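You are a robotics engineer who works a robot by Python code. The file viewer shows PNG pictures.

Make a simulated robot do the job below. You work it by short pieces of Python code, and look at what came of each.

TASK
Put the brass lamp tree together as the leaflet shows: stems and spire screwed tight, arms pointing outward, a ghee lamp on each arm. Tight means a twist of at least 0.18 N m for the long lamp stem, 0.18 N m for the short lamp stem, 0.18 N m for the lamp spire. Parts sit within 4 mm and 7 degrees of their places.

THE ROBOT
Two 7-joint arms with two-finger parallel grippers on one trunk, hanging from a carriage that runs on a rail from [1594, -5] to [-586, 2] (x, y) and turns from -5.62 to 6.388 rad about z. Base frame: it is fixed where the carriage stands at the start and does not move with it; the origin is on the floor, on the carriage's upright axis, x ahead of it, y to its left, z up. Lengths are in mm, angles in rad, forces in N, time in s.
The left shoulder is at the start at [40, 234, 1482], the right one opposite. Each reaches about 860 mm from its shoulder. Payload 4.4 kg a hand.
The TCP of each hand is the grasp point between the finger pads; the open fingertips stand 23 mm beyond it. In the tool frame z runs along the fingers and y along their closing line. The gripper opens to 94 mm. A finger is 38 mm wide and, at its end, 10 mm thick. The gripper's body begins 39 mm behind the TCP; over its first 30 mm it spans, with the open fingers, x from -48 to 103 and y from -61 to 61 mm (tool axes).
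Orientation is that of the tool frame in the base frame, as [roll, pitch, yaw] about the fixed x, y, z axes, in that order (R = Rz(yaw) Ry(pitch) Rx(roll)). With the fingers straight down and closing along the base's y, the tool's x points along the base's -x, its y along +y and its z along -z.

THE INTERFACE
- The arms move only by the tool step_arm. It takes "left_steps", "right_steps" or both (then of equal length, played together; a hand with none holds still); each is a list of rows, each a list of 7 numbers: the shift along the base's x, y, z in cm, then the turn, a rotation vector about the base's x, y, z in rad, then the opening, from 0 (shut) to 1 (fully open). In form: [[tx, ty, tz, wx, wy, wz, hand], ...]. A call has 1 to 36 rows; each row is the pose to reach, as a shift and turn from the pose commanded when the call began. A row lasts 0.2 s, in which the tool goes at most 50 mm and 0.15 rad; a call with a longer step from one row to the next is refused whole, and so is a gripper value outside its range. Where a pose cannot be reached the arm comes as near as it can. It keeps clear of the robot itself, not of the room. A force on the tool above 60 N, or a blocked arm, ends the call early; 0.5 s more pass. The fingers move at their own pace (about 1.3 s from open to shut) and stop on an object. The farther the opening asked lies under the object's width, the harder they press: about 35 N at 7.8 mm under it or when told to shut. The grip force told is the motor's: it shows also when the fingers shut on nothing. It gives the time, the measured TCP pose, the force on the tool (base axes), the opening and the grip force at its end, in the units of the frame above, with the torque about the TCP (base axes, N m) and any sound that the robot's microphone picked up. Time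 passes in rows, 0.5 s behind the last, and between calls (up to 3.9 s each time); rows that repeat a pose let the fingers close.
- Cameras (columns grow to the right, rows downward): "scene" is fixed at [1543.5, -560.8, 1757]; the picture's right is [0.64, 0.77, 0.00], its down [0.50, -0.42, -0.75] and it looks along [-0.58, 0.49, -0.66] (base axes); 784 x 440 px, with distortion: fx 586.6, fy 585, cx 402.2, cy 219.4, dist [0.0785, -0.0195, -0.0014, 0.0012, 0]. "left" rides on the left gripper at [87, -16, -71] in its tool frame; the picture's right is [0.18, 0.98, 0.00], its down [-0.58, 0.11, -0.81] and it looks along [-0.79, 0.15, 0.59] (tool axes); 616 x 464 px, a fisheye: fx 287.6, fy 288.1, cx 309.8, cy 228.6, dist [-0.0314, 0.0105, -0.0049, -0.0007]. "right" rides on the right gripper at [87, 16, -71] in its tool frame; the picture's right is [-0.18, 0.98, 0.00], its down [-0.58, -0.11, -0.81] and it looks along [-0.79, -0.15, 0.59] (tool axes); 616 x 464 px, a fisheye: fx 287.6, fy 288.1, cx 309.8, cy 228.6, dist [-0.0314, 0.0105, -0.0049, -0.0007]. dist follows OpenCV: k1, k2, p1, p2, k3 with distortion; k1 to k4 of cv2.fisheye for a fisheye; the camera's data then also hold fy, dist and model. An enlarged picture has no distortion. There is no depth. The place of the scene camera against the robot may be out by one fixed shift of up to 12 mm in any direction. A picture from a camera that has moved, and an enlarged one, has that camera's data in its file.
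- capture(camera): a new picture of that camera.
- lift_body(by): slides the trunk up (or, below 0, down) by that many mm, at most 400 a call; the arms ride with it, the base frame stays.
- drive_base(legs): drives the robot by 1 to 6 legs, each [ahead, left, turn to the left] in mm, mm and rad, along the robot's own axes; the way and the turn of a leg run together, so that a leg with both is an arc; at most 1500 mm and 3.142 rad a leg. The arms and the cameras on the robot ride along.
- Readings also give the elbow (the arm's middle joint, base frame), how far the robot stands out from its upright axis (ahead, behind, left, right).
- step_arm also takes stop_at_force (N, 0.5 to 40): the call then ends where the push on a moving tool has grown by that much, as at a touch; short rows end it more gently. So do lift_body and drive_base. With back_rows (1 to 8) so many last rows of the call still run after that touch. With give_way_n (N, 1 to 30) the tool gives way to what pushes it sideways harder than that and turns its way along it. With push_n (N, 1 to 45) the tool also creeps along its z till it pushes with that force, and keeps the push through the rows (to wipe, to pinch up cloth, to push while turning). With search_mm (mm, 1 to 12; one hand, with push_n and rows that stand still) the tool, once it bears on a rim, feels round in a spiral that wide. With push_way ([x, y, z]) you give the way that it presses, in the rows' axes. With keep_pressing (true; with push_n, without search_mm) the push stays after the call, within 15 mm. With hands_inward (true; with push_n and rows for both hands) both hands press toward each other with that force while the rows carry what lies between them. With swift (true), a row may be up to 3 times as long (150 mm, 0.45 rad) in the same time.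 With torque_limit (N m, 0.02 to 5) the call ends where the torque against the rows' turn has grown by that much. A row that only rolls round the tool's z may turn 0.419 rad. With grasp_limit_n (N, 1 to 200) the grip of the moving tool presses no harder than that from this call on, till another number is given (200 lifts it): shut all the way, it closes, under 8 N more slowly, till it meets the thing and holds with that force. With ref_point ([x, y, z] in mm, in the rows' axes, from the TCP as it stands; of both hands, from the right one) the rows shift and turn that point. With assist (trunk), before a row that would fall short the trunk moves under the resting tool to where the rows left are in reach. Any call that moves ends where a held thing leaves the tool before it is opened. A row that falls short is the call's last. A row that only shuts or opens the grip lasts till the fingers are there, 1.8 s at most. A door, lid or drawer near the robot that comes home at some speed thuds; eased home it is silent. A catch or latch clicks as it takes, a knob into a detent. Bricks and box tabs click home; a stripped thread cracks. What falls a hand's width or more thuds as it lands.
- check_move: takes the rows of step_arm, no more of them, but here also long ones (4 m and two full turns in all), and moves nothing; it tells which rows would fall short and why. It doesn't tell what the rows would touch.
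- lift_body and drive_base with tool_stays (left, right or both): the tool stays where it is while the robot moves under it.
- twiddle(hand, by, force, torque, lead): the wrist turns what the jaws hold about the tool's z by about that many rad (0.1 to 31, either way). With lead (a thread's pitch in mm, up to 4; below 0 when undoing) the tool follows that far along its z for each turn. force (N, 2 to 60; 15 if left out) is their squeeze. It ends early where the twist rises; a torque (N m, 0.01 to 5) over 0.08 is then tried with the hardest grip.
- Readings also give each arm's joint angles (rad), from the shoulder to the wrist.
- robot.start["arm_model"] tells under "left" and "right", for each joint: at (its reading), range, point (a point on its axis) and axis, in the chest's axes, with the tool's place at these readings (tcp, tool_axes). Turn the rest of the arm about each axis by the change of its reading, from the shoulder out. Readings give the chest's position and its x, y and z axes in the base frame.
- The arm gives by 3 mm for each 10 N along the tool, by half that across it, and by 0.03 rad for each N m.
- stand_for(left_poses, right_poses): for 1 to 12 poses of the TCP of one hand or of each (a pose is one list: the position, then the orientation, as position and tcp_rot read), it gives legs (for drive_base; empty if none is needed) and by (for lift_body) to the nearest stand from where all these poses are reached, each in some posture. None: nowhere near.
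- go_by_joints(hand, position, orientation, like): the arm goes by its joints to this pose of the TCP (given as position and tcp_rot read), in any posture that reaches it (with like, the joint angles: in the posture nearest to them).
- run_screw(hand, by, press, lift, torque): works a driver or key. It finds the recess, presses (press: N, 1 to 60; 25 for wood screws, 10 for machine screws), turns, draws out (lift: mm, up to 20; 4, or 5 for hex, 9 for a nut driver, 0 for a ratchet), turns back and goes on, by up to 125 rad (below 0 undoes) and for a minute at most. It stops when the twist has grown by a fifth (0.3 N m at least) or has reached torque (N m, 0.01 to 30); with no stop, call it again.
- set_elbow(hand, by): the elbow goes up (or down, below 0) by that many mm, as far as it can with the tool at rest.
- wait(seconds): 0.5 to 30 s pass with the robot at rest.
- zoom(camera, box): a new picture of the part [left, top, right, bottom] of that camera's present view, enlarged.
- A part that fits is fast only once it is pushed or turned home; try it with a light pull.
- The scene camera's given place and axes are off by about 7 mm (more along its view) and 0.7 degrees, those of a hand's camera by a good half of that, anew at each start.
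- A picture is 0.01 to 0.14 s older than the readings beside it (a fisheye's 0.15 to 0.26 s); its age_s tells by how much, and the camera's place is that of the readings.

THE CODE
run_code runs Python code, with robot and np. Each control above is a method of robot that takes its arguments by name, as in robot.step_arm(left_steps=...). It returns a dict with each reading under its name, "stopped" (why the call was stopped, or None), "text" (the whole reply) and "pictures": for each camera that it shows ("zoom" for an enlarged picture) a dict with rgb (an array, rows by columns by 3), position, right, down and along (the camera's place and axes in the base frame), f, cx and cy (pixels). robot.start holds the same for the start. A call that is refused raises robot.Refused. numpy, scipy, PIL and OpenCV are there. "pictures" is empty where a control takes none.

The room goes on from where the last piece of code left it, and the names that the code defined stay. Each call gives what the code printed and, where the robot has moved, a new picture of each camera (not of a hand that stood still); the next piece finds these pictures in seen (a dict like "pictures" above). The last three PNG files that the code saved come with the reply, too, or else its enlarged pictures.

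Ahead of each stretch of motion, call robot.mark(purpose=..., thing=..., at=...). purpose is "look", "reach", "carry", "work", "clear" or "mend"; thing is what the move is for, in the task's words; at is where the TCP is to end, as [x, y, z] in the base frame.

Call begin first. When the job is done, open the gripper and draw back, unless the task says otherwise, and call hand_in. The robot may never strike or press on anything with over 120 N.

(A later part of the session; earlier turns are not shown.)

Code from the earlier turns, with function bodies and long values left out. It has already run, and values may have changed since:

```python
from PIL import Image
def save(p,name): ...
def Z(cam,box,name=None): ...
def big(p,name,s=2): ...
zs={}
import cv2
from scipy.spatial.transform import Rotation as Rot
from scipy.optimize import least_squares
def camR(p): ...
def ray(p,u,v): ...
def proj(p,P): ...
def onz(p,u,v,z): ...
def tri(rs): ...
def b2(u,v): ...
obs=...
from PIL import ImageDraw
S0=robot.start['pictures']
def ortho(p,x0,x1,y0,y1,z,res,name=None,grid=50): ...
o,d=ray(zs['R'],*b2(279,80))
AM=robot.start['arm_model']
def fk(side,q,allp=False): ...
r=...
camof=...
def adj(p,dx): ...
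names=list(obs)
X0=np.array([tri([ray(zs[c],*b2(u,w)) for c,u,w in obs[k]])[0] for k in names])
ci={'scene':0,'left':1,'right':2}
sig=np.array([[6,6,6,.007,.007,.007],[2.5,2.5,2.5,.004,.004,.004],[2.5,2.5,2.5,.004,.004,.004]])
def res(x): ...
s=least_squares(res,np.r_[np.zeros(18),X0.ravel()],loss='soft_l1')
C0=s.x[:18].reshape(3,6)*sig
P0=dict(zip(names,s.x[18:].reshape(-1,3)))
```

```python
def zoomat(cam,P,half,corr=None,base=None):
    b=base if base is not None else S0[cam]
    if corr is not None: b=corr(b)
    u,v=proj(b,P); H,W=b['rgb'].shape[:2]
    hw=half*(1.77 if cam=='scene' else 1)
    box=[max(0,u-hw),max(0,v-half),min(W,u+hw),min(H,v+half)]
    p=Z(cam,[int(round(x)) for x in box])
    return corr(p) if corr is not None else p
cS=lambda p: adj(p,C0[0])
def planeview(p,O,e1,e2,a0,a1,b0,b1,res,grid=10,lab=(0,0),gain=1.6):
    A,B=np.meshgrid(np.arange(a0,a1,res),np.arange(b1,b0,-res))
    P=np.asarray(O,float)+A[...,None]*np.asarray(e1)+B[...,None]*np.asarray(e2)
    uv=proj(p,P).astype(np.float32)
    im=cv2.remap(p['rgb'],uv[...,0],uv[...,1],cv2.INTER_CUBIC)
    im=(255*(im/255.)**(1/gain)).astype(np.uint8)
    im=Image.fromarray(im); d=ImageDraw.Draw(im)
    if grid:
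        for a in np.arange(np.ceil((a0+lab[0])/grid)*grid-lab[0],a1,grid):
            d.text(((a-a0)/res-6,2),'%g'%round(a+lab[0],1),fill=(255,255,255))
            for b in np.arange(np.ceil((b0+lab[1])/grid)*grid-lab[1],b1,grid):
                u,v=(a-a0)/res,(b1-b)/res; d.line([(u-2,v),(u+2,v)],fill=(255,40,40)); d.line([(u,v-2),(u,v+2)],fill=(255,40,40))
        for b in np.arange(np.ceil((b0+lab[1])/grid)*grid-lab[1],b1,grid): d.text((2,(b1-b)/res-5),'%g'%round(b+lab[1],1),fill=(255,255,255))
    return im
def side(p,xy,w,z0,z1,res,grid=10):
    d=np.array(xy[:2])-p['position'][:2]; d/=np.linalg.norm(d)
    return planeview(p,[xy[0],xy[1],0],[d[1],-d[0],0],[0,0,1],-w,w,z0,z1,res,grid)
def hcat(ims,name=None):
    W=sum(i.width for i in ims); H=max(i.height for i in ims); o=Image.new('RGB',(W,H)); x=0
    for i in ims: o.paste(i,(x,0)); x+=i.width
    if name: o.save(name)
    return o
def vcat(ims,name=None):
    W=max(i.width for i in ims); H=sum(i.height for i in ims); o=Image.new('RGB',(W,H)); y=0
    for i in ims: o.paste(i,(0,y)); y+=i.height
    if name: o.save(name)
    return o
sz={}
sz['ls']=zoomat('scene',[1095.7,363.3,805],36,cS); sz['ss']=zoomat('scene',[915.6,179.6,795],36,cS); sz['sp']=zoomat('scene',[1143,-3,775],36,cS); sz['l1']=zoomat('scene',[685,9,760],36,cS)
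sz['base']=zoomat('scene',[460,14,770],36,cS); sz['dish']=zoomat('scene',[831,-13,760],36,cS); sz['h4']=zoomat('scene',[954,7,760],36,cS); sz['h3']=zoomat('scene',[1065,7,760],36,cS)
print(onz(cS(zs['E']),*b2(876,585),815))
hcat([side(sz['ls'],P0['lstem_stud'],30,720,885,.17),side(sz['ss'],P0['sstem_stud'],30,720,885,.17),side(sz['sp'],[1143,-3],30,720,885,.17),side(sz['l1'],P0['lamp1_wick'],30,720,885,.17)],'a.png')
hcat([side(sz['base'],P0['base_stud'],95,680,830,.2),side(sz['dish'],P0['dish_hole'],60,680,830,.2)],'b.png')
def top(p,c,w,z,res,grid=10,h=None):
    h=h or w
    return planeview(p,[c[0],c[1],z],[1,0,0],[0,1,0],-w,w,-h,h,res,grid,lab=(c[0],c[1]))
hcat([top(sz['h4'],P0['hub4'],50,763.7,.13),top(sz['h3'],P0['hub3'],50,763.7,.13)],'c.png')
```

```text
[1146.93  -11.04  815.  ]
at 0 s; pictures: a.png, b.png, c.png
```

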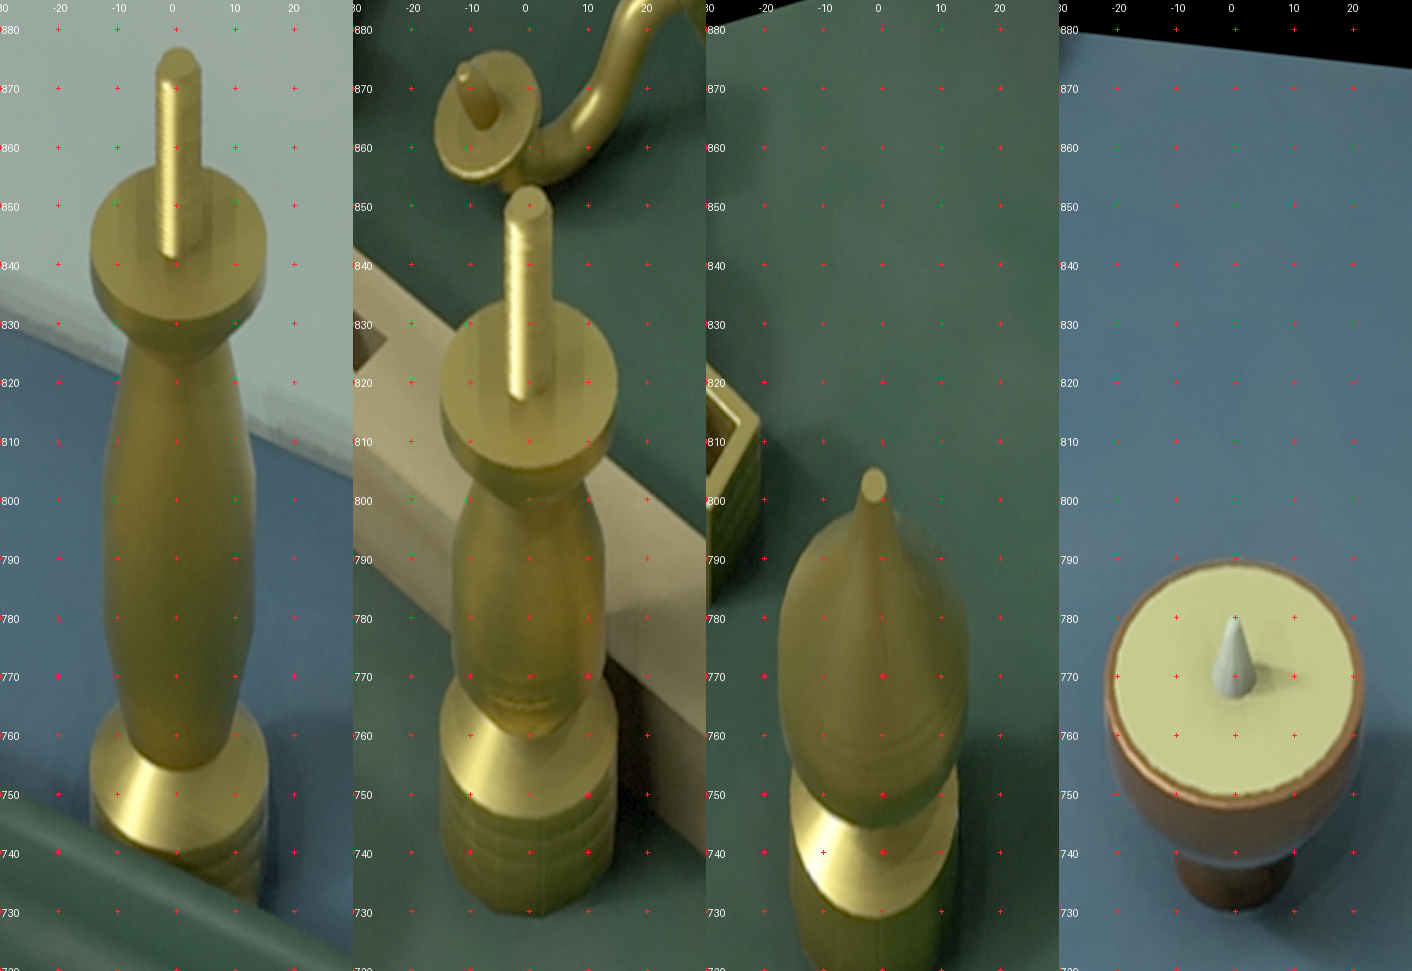

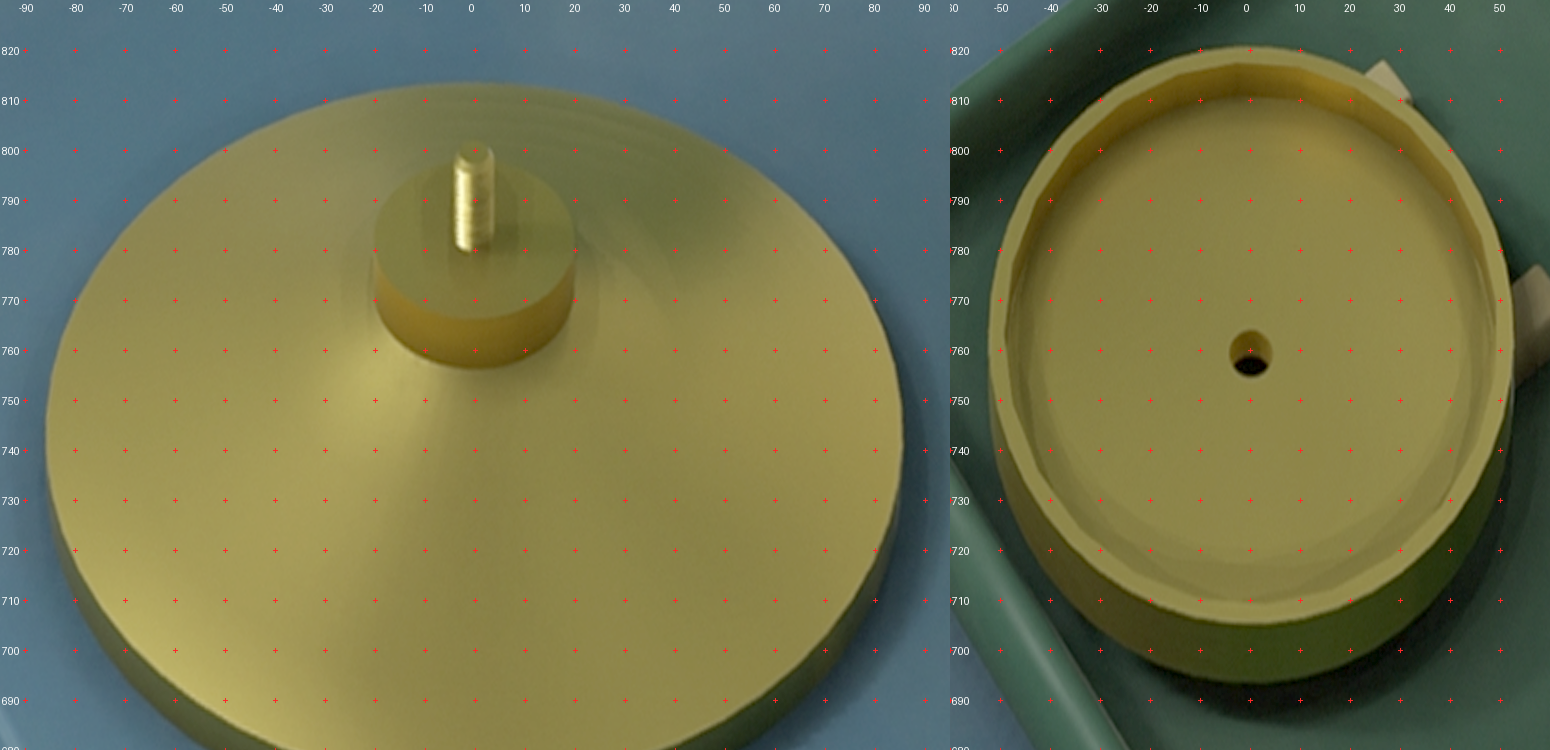

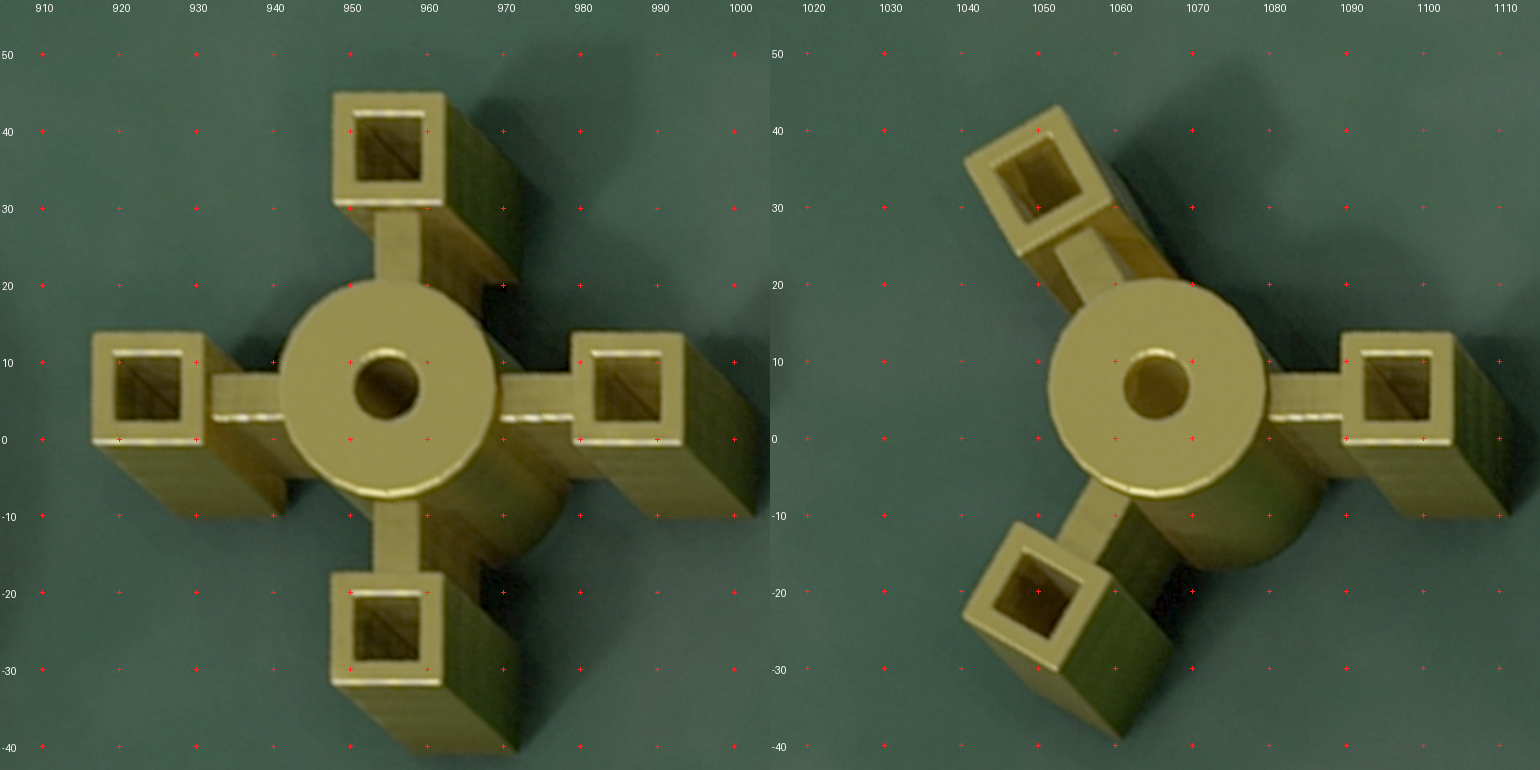

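```python
cR=lambda p: adj(p,C0[2]); cL=lambda p: adj(p,C0[1])
ob2={'L1_blk':[('A',1297,361),('F',753,529)],'L2_blk':[('A',1234,597),('F',447,722),('I',105,177)],
'S1_blk':[('B',537,176),('I',796,283)],'S2_blk':[('B',828,327),('I',664,466),('H',912,584)],'L3_blk':[('B',1256,673),('I',403,708),('H',827,865)],'S3_blk':[('C',438,551),('H',523,979)],
'L1_cup':[('A',1048,490),('F',506,519)],'L2_cup':[('A',1406,472),('F',664,633)],'S1_cup':[('B',437,347),('I',545,310),('H',690,351)],'S2_cup':[('B',619,421),('I',511,411),('H',741,477)],'L3_cup':[('B',1306,380),('I',711,628),('H',1097,816)],'S3_cup':[('C',565,447),('H',687,1010)]}
cc={'scene':cS,'left':cL,'right':cR}
for k,v in ob2.items():
    X,e=tri([ray(cc[camof[c]](zs[c]),*b2(u,w)) for c,u,w in v]); P0[k]=X; print(k,X,np.round(e,1))
print(onz(cS(zs['C']),*b2(979,752),778), onz(cS(zs['C']),*b2(1124,560),784))
ims=[]
for k,cam in (('L1','scene'),('S3','left'),('L3','left'),('L2','right')):
    a,b=P0[k+'_blk'],P0[k+'_cup']; e=(b-a)*[1,1,0]; e/=np.linalg.norm(e)
    p=zoomat(cam,(a+b)/2-[0,0,10],40,cc[cam])
    ims.append(planeview(p,a*[1,1,0],e,[0,0,1],-20,110,730,815,.17))
    print(k,np.linalg.norm(b-a),b-a,np.degrees(np.arctan2(e[1],e[0])))
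vcat([hcat(ims[:2]),hcat(ims[2:])],'a.png')
```

```text
L1_blk [653.39 186.36 769.34] [0.2 0.2]
L2_blk [719.17 108.41 771.76] [0.4 0.4 0.5]
S1_blk [781.31 290.14 776.19] [0.2 0.2]
S2_blk [853.36 301.76 775.48] [0.5 0.4 0.8]
L3_blk [977.97 290.19 777.03] [0.3 0.3 0.5]
S3_blk [1050.19  208.84  779.77] [0.1 0.1]
L1_cup [640.62 106.56 758.56] [0.1 0.1]
L2_cup [700.3  186.45 759.15] [0. 0.]
S1_cup [795.64 247.61 762.48] [0.1 0.4 0.4]
S2_cup [836.38 259.98 762.68] [0.  0.1 0.1]
L3_cup [932.78 356.63 782.95] [0.3 0.6 0.9]
S3_cup [1050.6   255.61  785.01] [0.2 0.2]
[1176.37  259.2   778.  ] [1164.83  331.72  784.  ]
L1 81.53790333421921 [-12.77 -79.81 -10.79] -99.09272949689759
S3 47.057778870577415 [ 0.41 46.76  5.24] 89.49603191498083
L3 80.56953519479127 [-45.19  66.44   5.93] 124.22077148768697
L2 81.27772341188853 [-18.87  78.05 -12.61] 103.59129960085242
at 0 s; pictures: a.png
```

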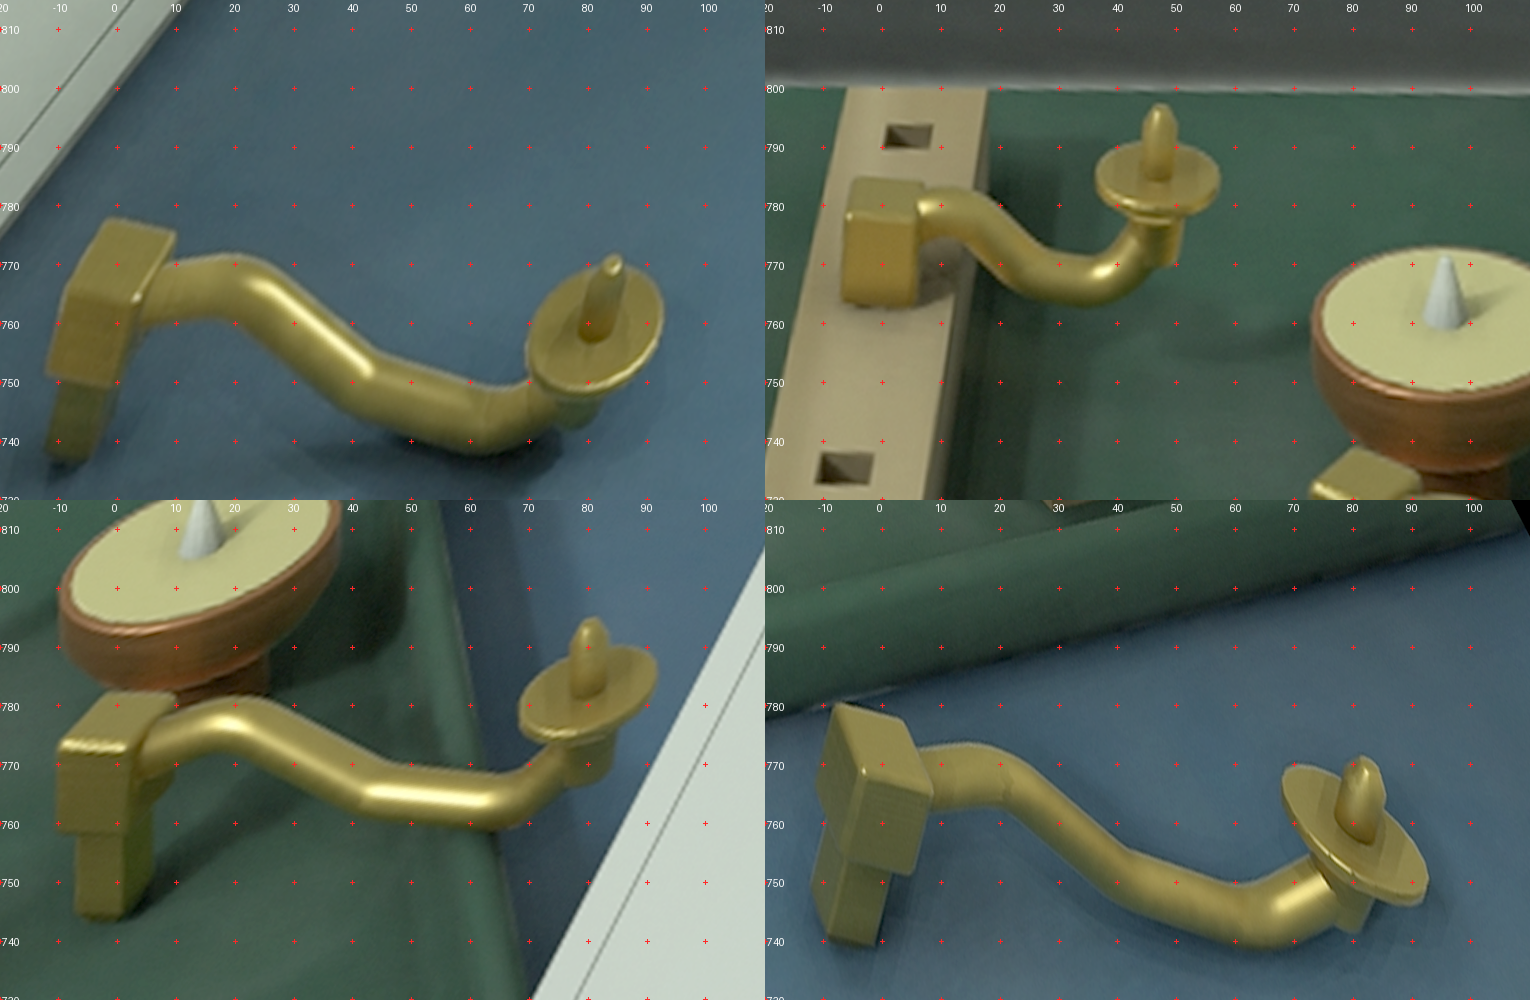

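```python
def RT(phi,th=0.):
    f,t=np.radians(phi),np.radians(th)
    x=np.array([np.cos(f)*np.cos(t),np.sin(f)*np.cos(t),-np.sin(t)]); z=np.array([-np.cos(f)*np.sin(t),-np.sin(f)*np.sin(t),-np.cos(t)])
    return np.stack([x,np.cross(z,x),z],1)
def rpy(R): return Rot.from_matrix(R).as_euler('xyz')
def Rrpy(e): return Rot.from_euler('xyz',e).as_matrix()
def Rz(a): return Rot.from_rotvec([0,0,a]).as_matrix()
def ik(side,P,R,stand,q0,w=None):
    X,Y,h,H=stand; Rc=Rz(h); Pl=Rc.T@(np.array(P,float)-[X,Y,H]); Rl=Rc.T@R
    rg=np.array(AM[side]['range']); q0=np.array(q0,float); w=np.ones(7) if w is None else np.array(w)
    def f(q):
        p,r=fk(side,q); return np.r_[p-Pl,200*Rot.from_matrix(r@Rl.T).as_rotvec(),0.5*w*(q-q0)]
    s=least_squares(f,np.clip(q0,rg[:,0]+.03,rg[:,1]-.03),bounds=(rg[:,0]+.02,rg[:,1]-.02))
    pts=fk(side,s.x,True)[2]
    return s.x,np.linalg.norm(s.fun[:6]),Rc@pts[3]+[X,Y,H]
tests={'dish':([831,-13,783],RT(-90)),'base':([460,14,810],RT(-90)),'hub3':([1065,7,770],RT(-90)),'spire':([1143,-3,785],RT(-120)),'lstem':([1096,340,820],RT(-90,40)),'farlamp':([1198,140,780],RT(-120)),
'L4':([1176,259,775],RT(99,-25)),'L3':([978,290,775],RT(124,-25)),'top':([460,14,1085],RT(-60)),'t0':([538,14,930],RT(0,18)),'t90':([460,92,930],RT(90,18)),'t180':([382,14,930],RT(180,18)),'t270':([460,-64,930],RT(-90,18))}
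for stand in ([1040,-3,np.pi/2,1430],[1000,-3,np.pi/2,1450]):
  print(stand)
  for k,(P,R) in tests.items():
    best=None
    for q7 in (0,2,-2):
        q,e,el=ik('left',P,R,stand,[-.3,.3,0,1.6,0,-1.2,q7],w=[1,1,1,1,1,1,.1])
        if best is None or e<best[1]-.5: best=(q,e,el)
    print(k,best[0],round(best[1],1),best[2])
q,e,el=ik('left',[-10,209,1010],RT(180),[0,0,0,1482],[-.6,.2,-.1,2,.1,-1.3,0],w=[1,3,1,1,1,1,.1]); print(q,e,el); qL=q
qs=np.array(robot.start['left_joint angles'])
for t in np.linspace(0,1,6):
    p,r,pts,_=fk('left',qs+(q-qs)*t,True); print(p+[0,0,1482],pts[3]+[0,0,1482])
print(robot.check_move(right_steps=[[-28,-23,18,0,0,0,1]])['text'])
print(robot.check_move(left_steps=[[-44,-9,-7.8,0,0,0,1]])['text'])
```

```text
[1040, -3, 1.5707963267948966, 1430]
dish [-0.88  0.2  -0.27  1.79 -0.11 -0.9   0.39] 0.0 [ 738.21 -228.45 1172.76]
base [-0.66  0.28  0.71  1.41  0.68 -1.12 -0.83] 0.0 [ 682.1  -161.36 1135.77]
hub3 [-0.63 -0.07 -0.71  1.47 -0.51 -1.06  0.84] 0.0 [ 852.62 -161.72 1114.56]
spire [-0.57 -0.18 -0.84  1.33 -0.59 -1.12  0.47] 0.0 [ 897.03 -141.34 1112.12]
lstem [-0.1  -0.14 -0.74  1.28 -0.81 -0.87  1.09] 0.0 [ 877.38   22.93 1061.42]
farlamp [-0.26 -0.38 -0.73  1.07 -0.5  -1.17  0.37] 0.0 [ 963.08  -28.18 1095.08]
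L4 [-0.06 -0.32 -0.83  0.93 -0.76 -1.01 -1.79] 0.0 [ 947.04   36.94 1081.84]
L3 [-0.19 -0.05 -0.58  1.36 -0.6  -1.12 -1.75] 0.0 [ 840.42   -6.19 1058.36]
top [-0.84  0.26  1.18  2.15  0.89 -1.82 -0.16] 0.0 [ 680.73 -219.14 1185.12]
t0 [-1.02  0.21  0.55  2.08  0.28 -1.14  1.32] 0.0 [ 712.41 -257.83 1216.54]
t90 [-1.09  1.27  0.11  1.74  1.17 -0.96 -2.98] 0.0 [ 447.35  -44.84 1352.03]
t180 [-0.56  0.44  1.07  1.35  0.86 -1.73 -2.63] 0.0 [ 621.46 -124.98 1145.38]
t270 [-0.84  0.07  1.12  1.69  1.08 -1.24 -1.2 ] 0.0 [ 752.65 -230.64 1171.64]
[1000, -3, 1.5707963267948966, 1450]
dish [-0.82  0.15 -0.35  1.69 -0.2  -0.88  0.48] 0.0 [ 719.27 -215.77 1175.88]
base [-0.69  0.25  0.61  1.44  0.65 -1.04 -0.74] 0.0 [ 656.01 -171.1  1156.99]
hub3 [-0.55 -0.15 -0.75  1.28 -0.56 -1.02  0.94] 0.0 [ 842.73 -135.23 1125.05]
spire [-0.48 -0.28 -0.87  1.1  -0.63 -1.06  0.58] 0.0 [ 892.56 -109.64 1128.14]
lstem [-0.01 -0.21 -0.83  1.06 -0.87 -0.86  1.27] 0.0 [ 864.71   55.02 1087.97]
farlamp [ 0.03 -0.38 -1.17  0.74 -0.13 -1.11  0.74] 0.0 [ 931.87   58.69 1113.69]
L4 [ 0.28 -0.38 -1.57  0.58 -0.17 -1.02 -1.33] 3.6 [ 934.13  131.12 1127.57]
L3 [-0.12 -0.11 -0.64  1.18 -0.65 -1.09 -1.63] 0.0 [ 826.58   18.77 1079.66]
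top [-0.92  0.21  1.07  2.23  0.87 -1.72 -0.07] 0.0 [ 662.53 -241.2  1219.45]
t0 [-1.04  0.23  0.39  2.09  0.16 -1.1   1.49] 0.0 [ 669.29 -260.6  1241.84]
t90 [-0.92  1.05  0.09  1.79  0.98 -1.16 -2.98] 0.0 [ 439.47  -89.98 1313.47]
t180 [-0.61  0.36  1.    1.44  0.87 -1.67 -2.56] 0.0 [ 608.02 -143.52 1160.62]
t270 [-0.88  0.    1.02  1.74  1.06 -1.14 -1.18] 0.0 [ 737.68 -242.04 1199.91]
[-1.13  0.38 -0.33  2.4  -0.15 -1.24  0.52] 0.005769186769423516 [-266.14  362.13 1305.57]
[ 432.35  299.81 1087.81] [ 130.26  355.74 1138.06]
[ 349.82  287.48 1021.33] [  38.6   357.   1126.84]
[257.33 271.92 979.97] [ -52.8   358.26 1139.64]
[161.86 253.11 965.02] [-137.76  359.53 1175.55]
[ 70.49 231.71 975.88] [-210.51  360.82 1232.15]
[ -10.  209. 1010.] [-266.14  362.13 1305.57]
right hand would fall short: row 1 (row 1: joint 4 at its end (1 is at the shoulder); short by 15.0 mm and 0.0 rad; the last pose is in reach with the trunk moved by 50.0 mm; with assist the robot looks for a place from which the rows are in reach)
every row is in reach
at 0 s; pictures: scene
```

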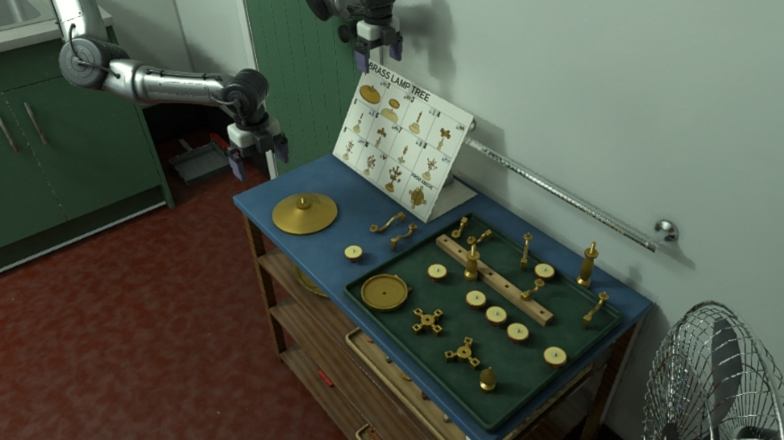

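```python
q,e,el=ik('left',[110,200,1000],RT(180),[0,0,0,1482],[-.6,.15,-.1,2,.1,-1.3,0],w=[1,3,1,1,1,1,.1]); print(q,e,el); qL=q
for t in np.linspace(0,1,11):
    p,r,pts,_=fk('left',qs+(q-qs)*t,True); p=p+[0,0,1482]; print(p,pts[3]+[0,0,1482],'leaflet z under the hand',round(744+(min(p[1]+61,380)-231)*263/145))
q,e,el=ik('right',[240,-350,1130],RT(160),[0,0,0,1482],robot.start['right_joint angles']); print(q,e,el)
print(robot.check_move(right_steps=[[-29.4,-23.4,11.7,0,0,-.35,1]])['text'])
```

```text
[-0.8   0.15 -0.21  2.35 -0.05 -1.55  0.26] 0.000668419133723151 [-203.78  283.56 1200.33]
[ 432.35  299.81 1087.81] [ 130.26  355.74 1138.06] leaflet z under the hand 979
[ 402.72  287.78 1062.29] [  96.85  348.69 1128.62] leaflet z under the hand 958
[ 371.36  275.97 1040.42] [  62.45  341.59 1122.59] leaflet z under the hand 936
[ 338.7   264.45 1022.3 ] [  27.44  334.46 1120.06] leaflet z under the hand 915
[ 305.19  253.33 1008.03] [  -7.82  327.28 1121.08] leaflet z under the hand 895
[271.27 242.67 997.6 ] [ -42.95  320.07 1125.69] leaflet z under the hand 876
[237.37 232.6  990.99] [ -77.59  312.82 1133.86] leaflet z under the hand 858
[203.92 223.19 988.09] [-111.34  305.54 1145.53] leaflet z under the hand 840
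[171.3  214.56 988.76] [-143.86  298.24 1160.6 ] leaflet z under the hand 825
[139.89 206.8  992.8 ] [-174.78  290.91 1178.92] leaflet z under the hand 811
[ 110.  200. 1000.] [-203.78  283.56 1200.33] leaflet z under the hand 798
[ 0.21  1.44 -0.93  2.45  0.9  -1.24  1.42] 0.003126460730171784 [  73.16 -602.73 1415.37]
every row is in reach
at 0 s; pictures: scene
```

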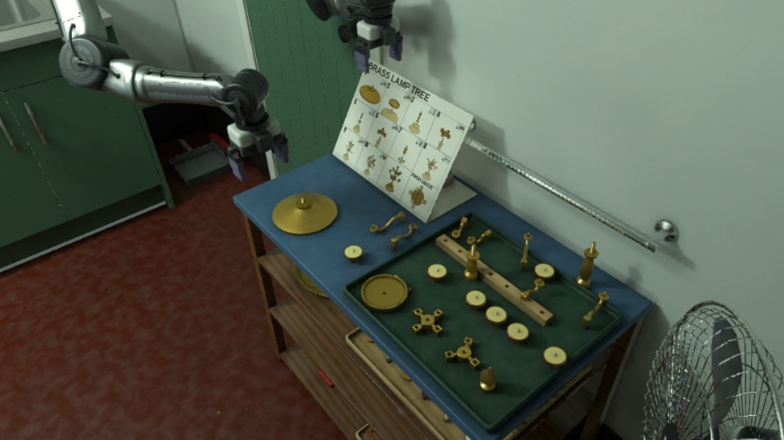

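```python
from scipy.spatial.transform import Slerp
cmd={s:[np.array(robot.start[s+'_position'],float),Rrpy(robot.start[s+'_tcp_rot']),1.0] for s in('left','right')}
cmd['right'][1]=RT(180); cmd['left'][1]=RT(180)
last=robot.start; LOG=[]
def plan(side,wps,v=42.,w=.135,blend=40.,ramp=2.5):
    # wps: list of dict(P,R,g,v); returns absolute poses, one per row
    P=[cmd[side][0]]; R=[cmd[side][1]]; G=[cmd[side][2]]; V=[]
    for k in wps:
        P.append(np.array(k.get('P',P[-1]),float)); R.append(k.get('R',R[-1])); G.append(k.get('g',G[-1])); V.append(k.get('v',v))
    n=len(wps); P=np.array(P); sl=Slerp(np.arange(n+1),Rot.from_matrix(np.array(R)))
    u=np.linspace(0,n,n*200+1)
    L=np.linalg.norm(np.diff(P,axis=0),axis=1)+1e-9
    pos=np.stack([np.interp(u,np.arange(n+1),P[:,i]) for i in range(3)],1); ur=u.copy()
    for i in range(1,n):
        b=wps[i-1].get('b',blend); a0=min(b/L[i-1],.49); a1=min(b/L[i],.49)
        if b<=0: continue
        m=(u>=i-a0)&(u<=i+a1); t=np.where(u[m]<i,(u[m]-(i-a0))/a0*.5,.5+(u[m]-i)/a1*.5)[:,None]
        A=P[i]+(P[i-1]-P[i])*a0; B=P[i]+(P[i+1]-P[i])*a1
        pos[m]=(1-t)**2*A+2*t*(1-t)*P[i]+t**2*B
    rot=sl(ur); dp=np.linalg.norm(np.diff(pos,axis=0),axis=1); dr=(rot[1:]*rot[:-1].inv()).magnitude()
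    vv=np.array(V)[np.minimum(u[:-1].astype(int),n-1)]
    ds=np.maximum(np.maximum(dp/v,dr/w),1e-7)          # rows at full speed
    cap=np.minimum(1,np.where(dp>1e-9,vv*ds/np.maximum(dp,1e-9),1))
    sp=np.r_[0,np.minimum(cap[1:],cap[:-1]),0]; acc=1/ramp
    for i in range(1,len(sp)): sp[i]=min(sp[i],np.sqrt(sp[i-1]**2+2*acc*ds[i-1]))
    for i in range(len(sp)-2,-1,-1): sp[i]=min(sp[i],np.sqrt(sp[i+1]**2+2*acc*ds[i]))
    T=np.r_[0,np.cumsum(2*ds/(sp[1:]+sp[:-1]+1e-12))]; N=max(1,int(np.ceil(T[-1]-.05)))
    ui=np.interp(np.arange(1,N+1)/N*T[-1],T,u); ui[-1]=n
    return [(np.array([np.interp(x,u,pos[:,i]) for i in range(3)]),sl(x).as_matrix(),float(np.interp(x,np.arange(n+1),G))) for x in ui]
def torows(side,poses):
    P,R,_=cmd[side]
    return [[*map(float,(p-P)/10),*map(float,Rot.from_matrix(r@R.T).as_rotvec()),float(min(1,max(0,g)))] for p,r,g in poses]
def rd(r,side='left'): return np.array(r[side+'_position'],float),Rrpy(r[side+'_tcp_rot'])
def show(r,side='left'):
    P,R=rd(r,side); c=cmd[side]
    print('t',r.get('t'),'stopped',r['stopped'],'|',side,P,'meas-cmd',P-c[0],'rot mrad',1000*Rot.from_matrix(R@c[1].T).as_rotvec(),'\n  F',r[side+'_force'],'T',r[side+'_torque'],'w',r[side+'_gripper_width'],'gf',r[side+'_gripper_force'],'q',r[side+'_joint angles'],'el',r[side+'_elbow'])
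    ex={k:v for k,v in r.items() if k not in robot.start and k!='pictures'}
    if ex: print('  ',ex)
def play(side,poses,quiet=False,**kw):
    global last
    for i in range(0,len(poses),36):
        ch=poses[i:i+36]
        r=robot.step_arm(**{side+'_steps':torows(side,ch)},**kw); last=r; LOG.append(r)
        if r['stopped'] or any(k in kw for k in('push_n','give_way_n')):
            P,R=rd(r,side); cmd[side]=[P,R if ('give_way_n' in kw or 'torque_limit' in kw) else ch[-1][1],ch[-1][2]]
            if r['stopped']: break
        else: cmd[side]=list(ch[-1])
    if not quiet: show(r,side)
    return r
def chk(side,poses):
    return robot.check_move(**{side+'_steps':torows(side,poses[:36] if len(poses)<=36 else [poses[int(i)] for i in np.linspace(0,len(poses)-1,36)])})['text']
def go(side,wps,**kw):
    pk={k:kw.pop(k) for k in('v','w','blend','ramp') if k in kw}
    ps=plan(side,wps,**pk); t=chk(side,ps)
    if 'every row is in reach' not in t: raise RuntimeError(t)
    return play(side,ps,**kw)
def resync(r):
    global last
    last=r; LOG.append(r)
    for s in('left','right'):
        P,R=rd(r,s); cmd[s]=[P,R,cmd[s][2]]
robot.mark(purpose='reach',thing='drip dish (draw the arms in for the drive)',at=[110,200,1000])
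r=robot.go_by_joints(hand='left',position=[110,200,1000],orientation=list(rpy(RT(180))),like=[float(x) for x in qL]); cmd['left']=[np.array([110,200,1000.]),RT(180),1.]; show(r); print(r['text'])
robot.mark(purpose='clear',thing='idle right hand',at=[240,-350,1130])
r=go('right',[dict(P=[240,-350,1130],R=RT(160))]); print(r['text'])
```

```text
t 2.7 stopped None | left [ 110.9  200.6 1000. ] meas-cmd [0.9 0.6 0. ] rot mrad [ 1.59 -1.    3.59] 
  F [0.6, -0.7, -0.2] T [0.0, 0.0, 0.02] w 93.9 gf 0.0 q [-0.794, 0.155, -0.218, 2.353, -0.049, -1.548, 0.267] el [-203.5, 286.0, 1200.0]
t: 2.7
left_position: [110.9, 200.6, 1000.0]
left_tcp_rot: [3.14, 0.001, -3.138]
left_force: [0.6, -0.7, -0.2]
left_torque: [0.0, 0.0, 0.02]
left_gripper_width: 93.9
left_gripper_force: 0.0
left_joint angles: [-0.794, 0.155, -0.218, 2.353, -0.049, -1.548, 0.267]
left_elbow: [-203.5, 286.0, 1200.0]
right_position: [533.8, -115.7, 1013.2]
right_tcp_rot: [-3.14, 0.0, -3.14]
right_force: [0.4, -0.8, -0.1]
right_torque: [0.02, -0.02, 0.01]
right_gripper_width: 93.9
right_gripper_force: 0.0
right_joint angles: [0.595, 0.244, -0.803, 1.314, 0.574, -1.606, 0.661]
right_elbow: [267.5, -303.8, 1187.8]
trunk travel left (down, up): [-619.0, 151.0]
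robot x, y, heading: [1.9, -1.0, -0.003]
stands out: [587.0, 279.0, 348.0, 386.0]
chest position: [0.6, -0.8, 1482.5]
chest axes: [[1.0, 0.0, 0.0001], [0.0, 1.0, 0.0], [-0.0001, 0.0, 1.0]]
t 5.5 stopped None | right [ 238.8 -350.2 1129.4] meas-cmd [-1.2 -0.2 -0.6] rot mrad [ 2.7  -3.1   4.48] 
  F [0.3, 0.3, -0.4] T [0.02, 0.01, -0.02] w 93.9 gf 0.0 q [-0.44, 1.105, -0.103, 2.45, 0.864, -1.559, 1.145] el [-3.6, -568.8, 1315.1]
   {"right joints allow a turn about the tool's z of": [2.269, -4.363]}
t: 5.5
left_position: [110.9, 200.7, 999.8]
left_tcp_rot: [3.14, 0.001, -3.138]
left_force: [-0.5, 0.5, 0.3]
left_torque: [-0.04, -0.02, 0.02]
left_gripper_width: 93.9
left_gripper_force: 0.0
left_joint angles: [-0.792, 0.155, -0.216, 2.351, -0.049, -1.548, 0.265]
left_elbow: [-203.5, 286.0, 1200.0]
right_position: [238.8, -350.2, 1129.4]
right_tcp_rot: [3.138, 0.002, 2.797]
right_force: [0.3, 0.3, -0.4]
right_torque: [0.02, 0.01, -0.02]
right_gripper_width: 93.9
right_gripper_force: 0.0
right_joint angles: [-0.44, 1.105, -0.103, 2.45, 0.864, -1.559, 1.145]
right_elbow: [-3.6, -568.8, 1315.1]
right joints allow a turn about the tool's z of: [2.269, -4.363]
trunk travel left (down, up): [-619.0, 151.0]
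robot x, y, heading: [1.9, -1.0, -0.003]
stands out: [294.0, 279.0, 348.0, 651.0]
chest position: [0.5, -0.8, 1482.5]
chest axes: [[1.0, 0.0001, 0.0], [-0.0001, 1.0, -0.0001], [0.0, 0.0001, 1.0]]
at 5 s; pictures: scene, right, left
```

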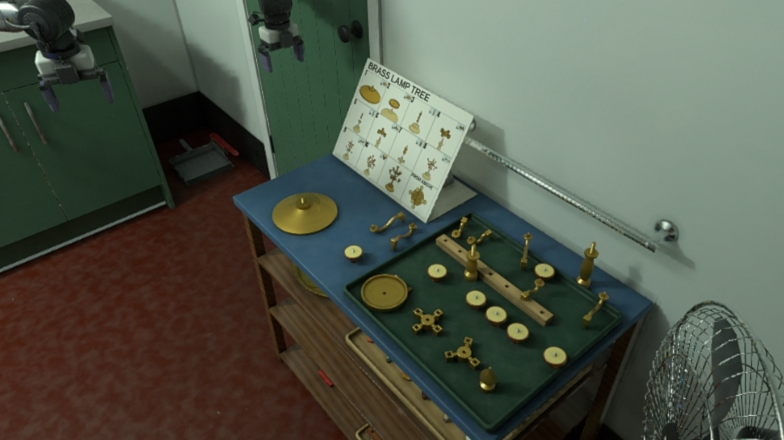

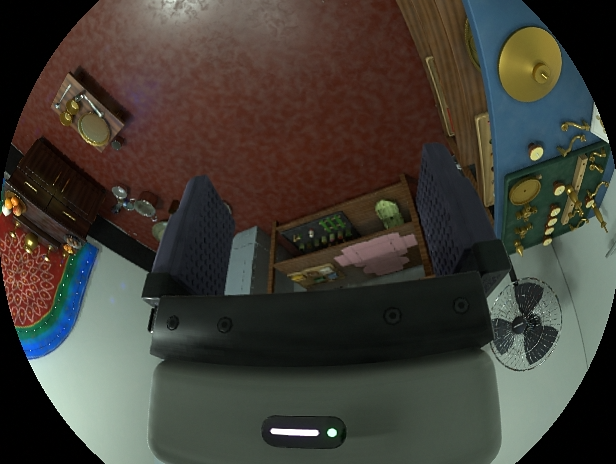

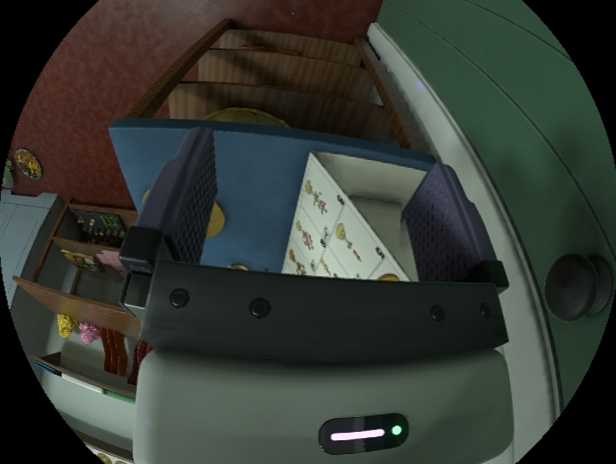

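```python
zs['fanR']=Z('right',[470,260,590,390]); zs['fanS']=Z('scene',[600,280,784,440]); zs['shR']=Z('right',[200,150,480,310])
hcat([Image.fromarray(zs['fanR']['rgb']),Image.fromarray(zs['fanS']['rgb'])],'a.png'); save(zs['shR'],'b.png')
for s in('left','right'):
    P,R=rd(last,s); p=seen[s]; print(s,R.T@(p['position']-P),(camR(p)@R).round(4).tolist())
    P,R=rd(robot.start,s); p=S0[s]; print(s,R.T@(p['position']-P),(camR(p)@R).round(4).tolist())
o,d=ray(seen['right'],524,371); 
for x in(1300,1400,1500,1600,1700): X=o+d*(x-o[0])/d[0]; print(X,proj(S0['scene'],X))
o,d=ray(seen['right'],522,324); 
for x in(1300,1400,1500,1600,1700): X=o+d*(x-o[0])/d[0]; print(X,proj(S0['scene'],X))
print('shelf feet',onz(seen['right'],405,176,0),onz(seen['right'],273,222,0))
```

```text
left [ 86.89 -17.77 -70.82] [[0.1847, 0.9828, 0.0003], [-0.5836, 0.1099, -0.8046], [-0.7907, 0.1485, 0.5938]]
left [ 85.12 -15.98 -71.88] [[0.1845, 0.9828, -0.0002], [-0.5822, 0.1091, -0.8057], [-0.7918, 0.1488, 0.5923]]
right [ 85.75  17.56 -71.91] [[-0.1842, 0.9829, 0.0002], [-0.5817, -0.1088, -0.806], [-0.7922, -0.1486, 0.5919]]
right [ 87.97  16.23 -71.43] [[-0.1857, 0.9826, -0.0001], [-0.5803, -0.1098, -0.8069], [-0.793, -0.1498, 0.5906]]
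[1300.    -85.31 1195.5 ] [568.07 299.38]
[1400.    -65.98 1195.  ] [649.35 342.09]
[1500.    -46.66 1194.5 ] [745.47 392.51]
[1600.    -27.33 1194.  ] [861.02 453.03]
[1700.    -8.  1193.5] [1001.09  526.3 ]
[1300.    -56.06 1016.74] [558.64 370.5 ]
[1400.    -34.16 1000.51] [624.86 416.28]
[1500.    -12.26  984.28] [698.89 467.5 ]
[1600.      9.64  968.04] [782.29 525.17]
[1700.     31.54  951.81] [876.5  590.26]
shelf feet [1414.88 -379.67    0.  ] [ 1385.95 -1309.5      0.  ]
at 5 s; pictures: a.png, b.png
```

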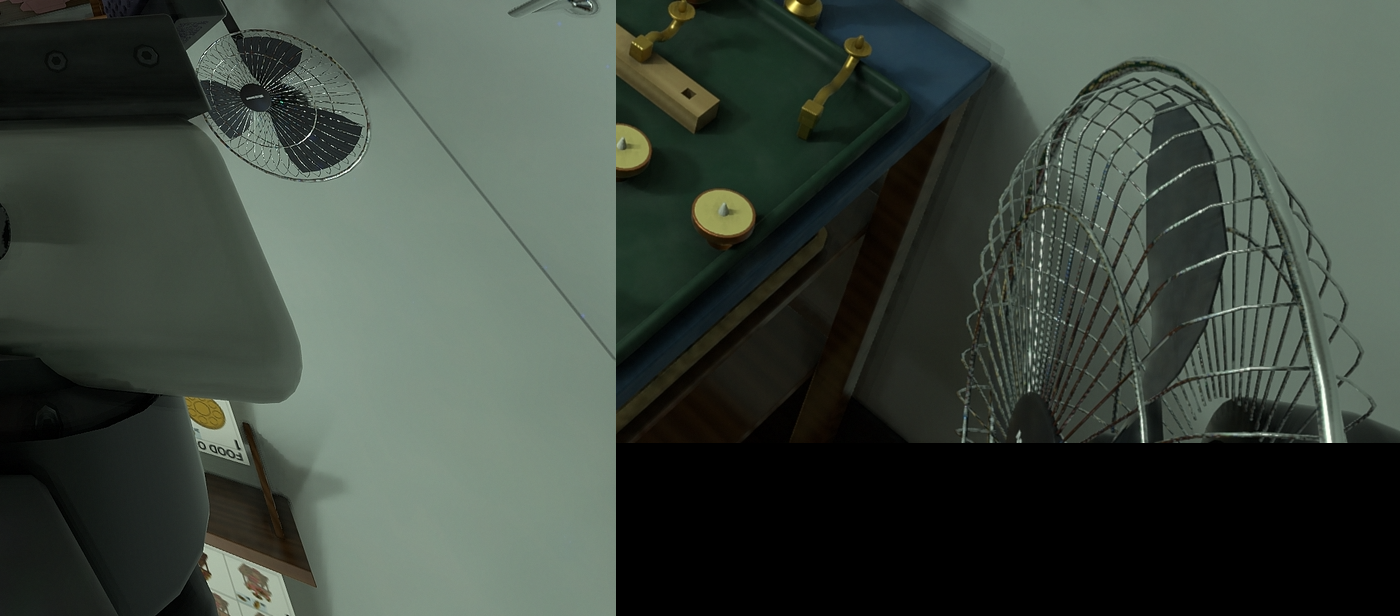

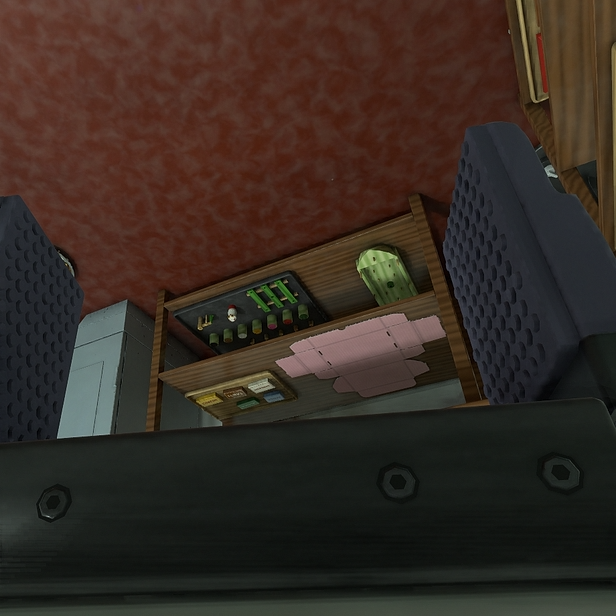

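```python
Rp=RT(262,50); Pp=np.array([-255,-245,975.])+162*Rp[:,2]
q,e,el=ik('right',Pp,Rp,[0,0,0,1482],[-1.0,.05,0,1.2,1.2,-.7,-1],w=[1,3,1,1,.3,.3,.1]); print(Pp,q,e,el); qR=q
qs=np.array(last['right_joint angles'])
for t in np.linspace(0,1,9):
    p,r,pts,_=fk('right',qs+(q-qs)*t,True); print(p+[0,0,1482],pts[5]+[0,0,1482],pts[3]+[0,0,1482])
for h in np.radians([0,30,60,90]):
    p,r,pts,_=fk('right',q,True); print([Rz(h)@x+[1040,0,1482] for x in (p,pts[5],pts[3])])
```

```text
[-237.73 -122.11  870.87] [-1.13  0.18 -0.22  1.35 -1.36  0.69  0.24] 0.003900595757753058 [-281.85 -293.45 1297.25]
[ 238.97 -350.41 1128.35] [ 238.79 -350.6  1290.35] [  -4.79 -567.51 1313.97]
[ 264.13 -362.55 1069.06] [ 227.57 -363.96 1226.87] [ -38.17 -545.21 1285.81]
[ 265.48 -377.49 1014.24] [ 198.94 -372.59 1161.86] [ -74.96 -518.64 1264.76]
[ 241.12 -383.08  964.11] [ 152.81 -374.57 1099.66] [-113.68 -488.17 1251.38]
[ 191.78 -369.98  918.47] [  90.41 -368.28 1044.82] [-152.74 -454.22 1245.91]
[ 117.85 -334.06  878.55] [  14.24 -352.56 1001.7 ] [-190.57 -417.24 1248.31]
[  19.11 -276.52  849.82] [ -71.95 -326.74  974.04] [-225.61 -377.75 1258.16]
[-102.3  -202.95  842.96] [-163.47 -290.73  964.6 ] [-256.46 -336.3  1274.8 ]
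[-237.73 -122.11  870.87] [-255.01 -245.04  974.94] [-281.85 -293.45 1297.25]
[array([ 802.27, -122.11,  870.87]), array([ 784.99, -245.04,  974.94]), array([ 758.15, -293.45, 1297.25])]
[array([ 895.17, -224.61,  870.87]), array([ 941.68, -339.72,  974.94]), array([ 942.64, -395.06, 1297.25])]
[array([1026.88, -266.93,  870.87]), array([1124.71, -343.36,  974.94]), array([1153.21, -390.81, 1297.25])]
[array([1162.11, -237.73,  870.87]), array([1285.04, -255.01,  974.94]), array([1333.45, -281.85, 1297.25])]
at 5 s; pictures: none, as the robot has not moved
```

```python
Pp=np.array([-235,-235,965.])+162*Rp[:,2]
q,e,el=ik('right',Pp,Rp,[0,0,0,1482],[-1.0,-.05,0,1.2,-1.3,.7,.2],w=[1,6,1,1,.3,.3,.1]); print(Pp,q,e,el); qR=q
robot.mark(purpose='clear',thing='idle right hand, away from the fan and shelf',at=[float(x) for x in Pp])
r=robot.go_by_joints(hand='right',position=[float(x) for x in Pp],orientation=list(rpy(Rp)),like=[float(x) for x in qR]); resync(r); show(r,'right'); print(r['stands out'])
```

```text
[-217.73 -112.11  860.87] [-1.11 -0.05  0.07  1.35 -1.69  0.92  0.31] 0.00034821415590853593 [-281.61 -219.22 1288.25]
t 9.6 stopped None | right [-219.1 -111.2  861.7] meas-cmd [0. 0. 0.] rot mrad [0. 0. 0.] 
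  F [-0.1, 0.8, -0.4] T [0.02, 0.03, 0.0] w 93.9 gf 0.1 q [-1.114, -0.017, 0.026, 1.354, -1.662, 0.887, 0.316] el [-282.9, -225.7, 1288.7]
[274.0, 348.0, 348.0, 293.0]
at 10 s; pictures: scene, right
```

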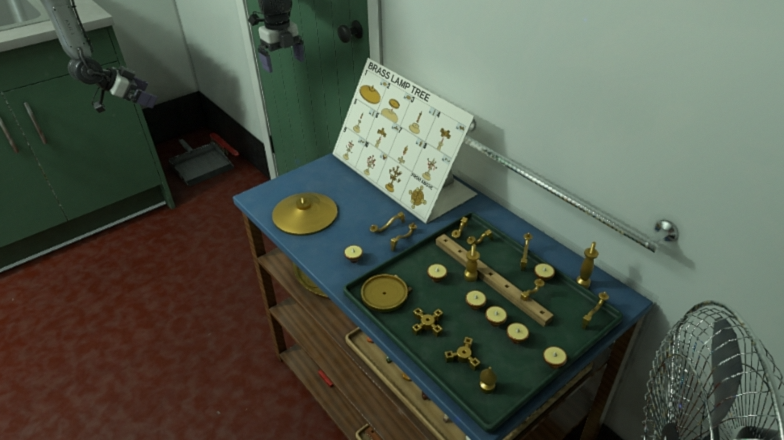

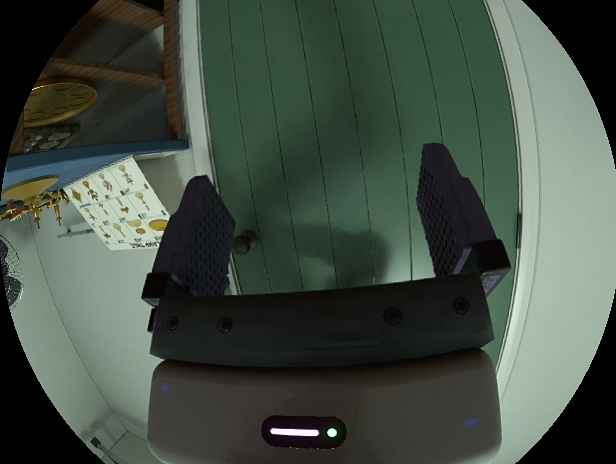

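```python
rough={'L1':[647,146,760],'L2':[710,147,760],'L3':[955,323,770],'L4':[1170,295,770],'S1':[788,268,765],'S2':[845,280,765],'S3':[1050,232,780],
'lampB':[1027,304,770],'lamp2':[862,118,770],'lamp3':[982,125,770],'lamp4':[1043,125,770],'lamp5':[1104,125,770],'lamp6':[1192,135,770]}
for k,P in rough.items(): sz[k]=zoomat('scene',P,36,cS)
hcat([vcat([top(sz[k],rough[k],35,775,.17) for k in ks]) for ks in (['lamp2','lamp3'],['lamp4','lamp5'],['lamp6','lampB'])],'a.png')
robot.mark(purpose='reach',thing='drip dish',at=[830,110,948])
r=robot.drive_base(legs=[[1030,-3.3,0],[0,0,np.pi/2]]); resync(r); print(r['text'])
if not r['stopped']:
    r=robot.lift_body(by=-50); resync(r); print(r['text'])
```

```text
t: 18.7
left_position: [839.7, 106.1, 1001.1]
left_tcp_rot: [3.139, 0.0, -1.555]
left_force: [-0.5, 1.1, -0.3]
left_torque: [0.02, -0.01, -0.02]
left_gripper_width: 93.9
left_gripper_force: 0.0
left_joint angles: [-0.792, 0.155, -0.216, 2.353, -0.049, -1.548, 0.265]
left_elbow: [758.0, -209.6, 1201.4]
right_position: [1157.3, -219.0, 861.2]
right_tcp_rot: [3.139, 0.873, -0.127]
right_force: [0.1, 0.0, -0.1]
right_torque: [-0.02, -0.01, -0.01]
right_gripper_width: 93.9
right_gripper_force: 0.1
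right_joint angles: [-1.112, -0.017, 0.026, 1.353, -1.66, 0.885, 0.316]
right_elbow: [1272.2, -281.2, 1290.2]
trunk travel left (down, up): [-620.0, 150.0]
robot x, y, heading: [1043.0, -6.7, 1.582]
stands out: [274.0, 348.0, 348.0, 293.0]
chest position: [1040.6, -3.1, 1483.3]
chest axes: [[-0.0136, 0.9999, 0.0], [-0.9999, -0.0136, -0.0001], [-0.0001, 0.0, 1.0]]
t: 19.9
left_position: [840.1, 104.1, 950.6]
left_tcp_rot: [3.139, 0.0, -1.555]
left_force: [0.3, 0.1, 0.0]
left_torque: [-0.02, 0.01, -0.03]
left_gripper_width: 93.9
left_gripper_force: 0.1
left_joint angles: [-0.792, 0.155, -0.216, 2.346, -0.049, -1.545, 0.267]
left_elbow: [757.0, -209.2, 1154.0]
right_position: [1156.1, -218.5, 810.5]
right_tcp_rot: [3.14, 0.873, -0.127]
right_force: [-0.4, -0.3, -0.9]
right_torque: [0.03, -0.01, 0.0]
right_gripper_width: 93.9
right_gripper_force: 0.1
right_joint angles: [-1.105, -0.017, 0.026, 1.342, -1.658, 0.885, 0.311]
right_elbow: [1275.4, -283.8, 1239.9]
trunk travel left (down, up): [-570.0, 200.0]
robot x, y, heading: [1043.0, -6.7, 1.581]
stands out: [274.0, 347.0, 348.0, 293.0]
chest position: [1041.1, -2.9, 1435.5]
chest axes: [[-0.0127, 0.9999, 0.0001], [-0.9999, -0.0127, 0.0], [0.0, -0.0001, 1.0]]
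at 20 s; pictures: scene, right, left, a.png
```

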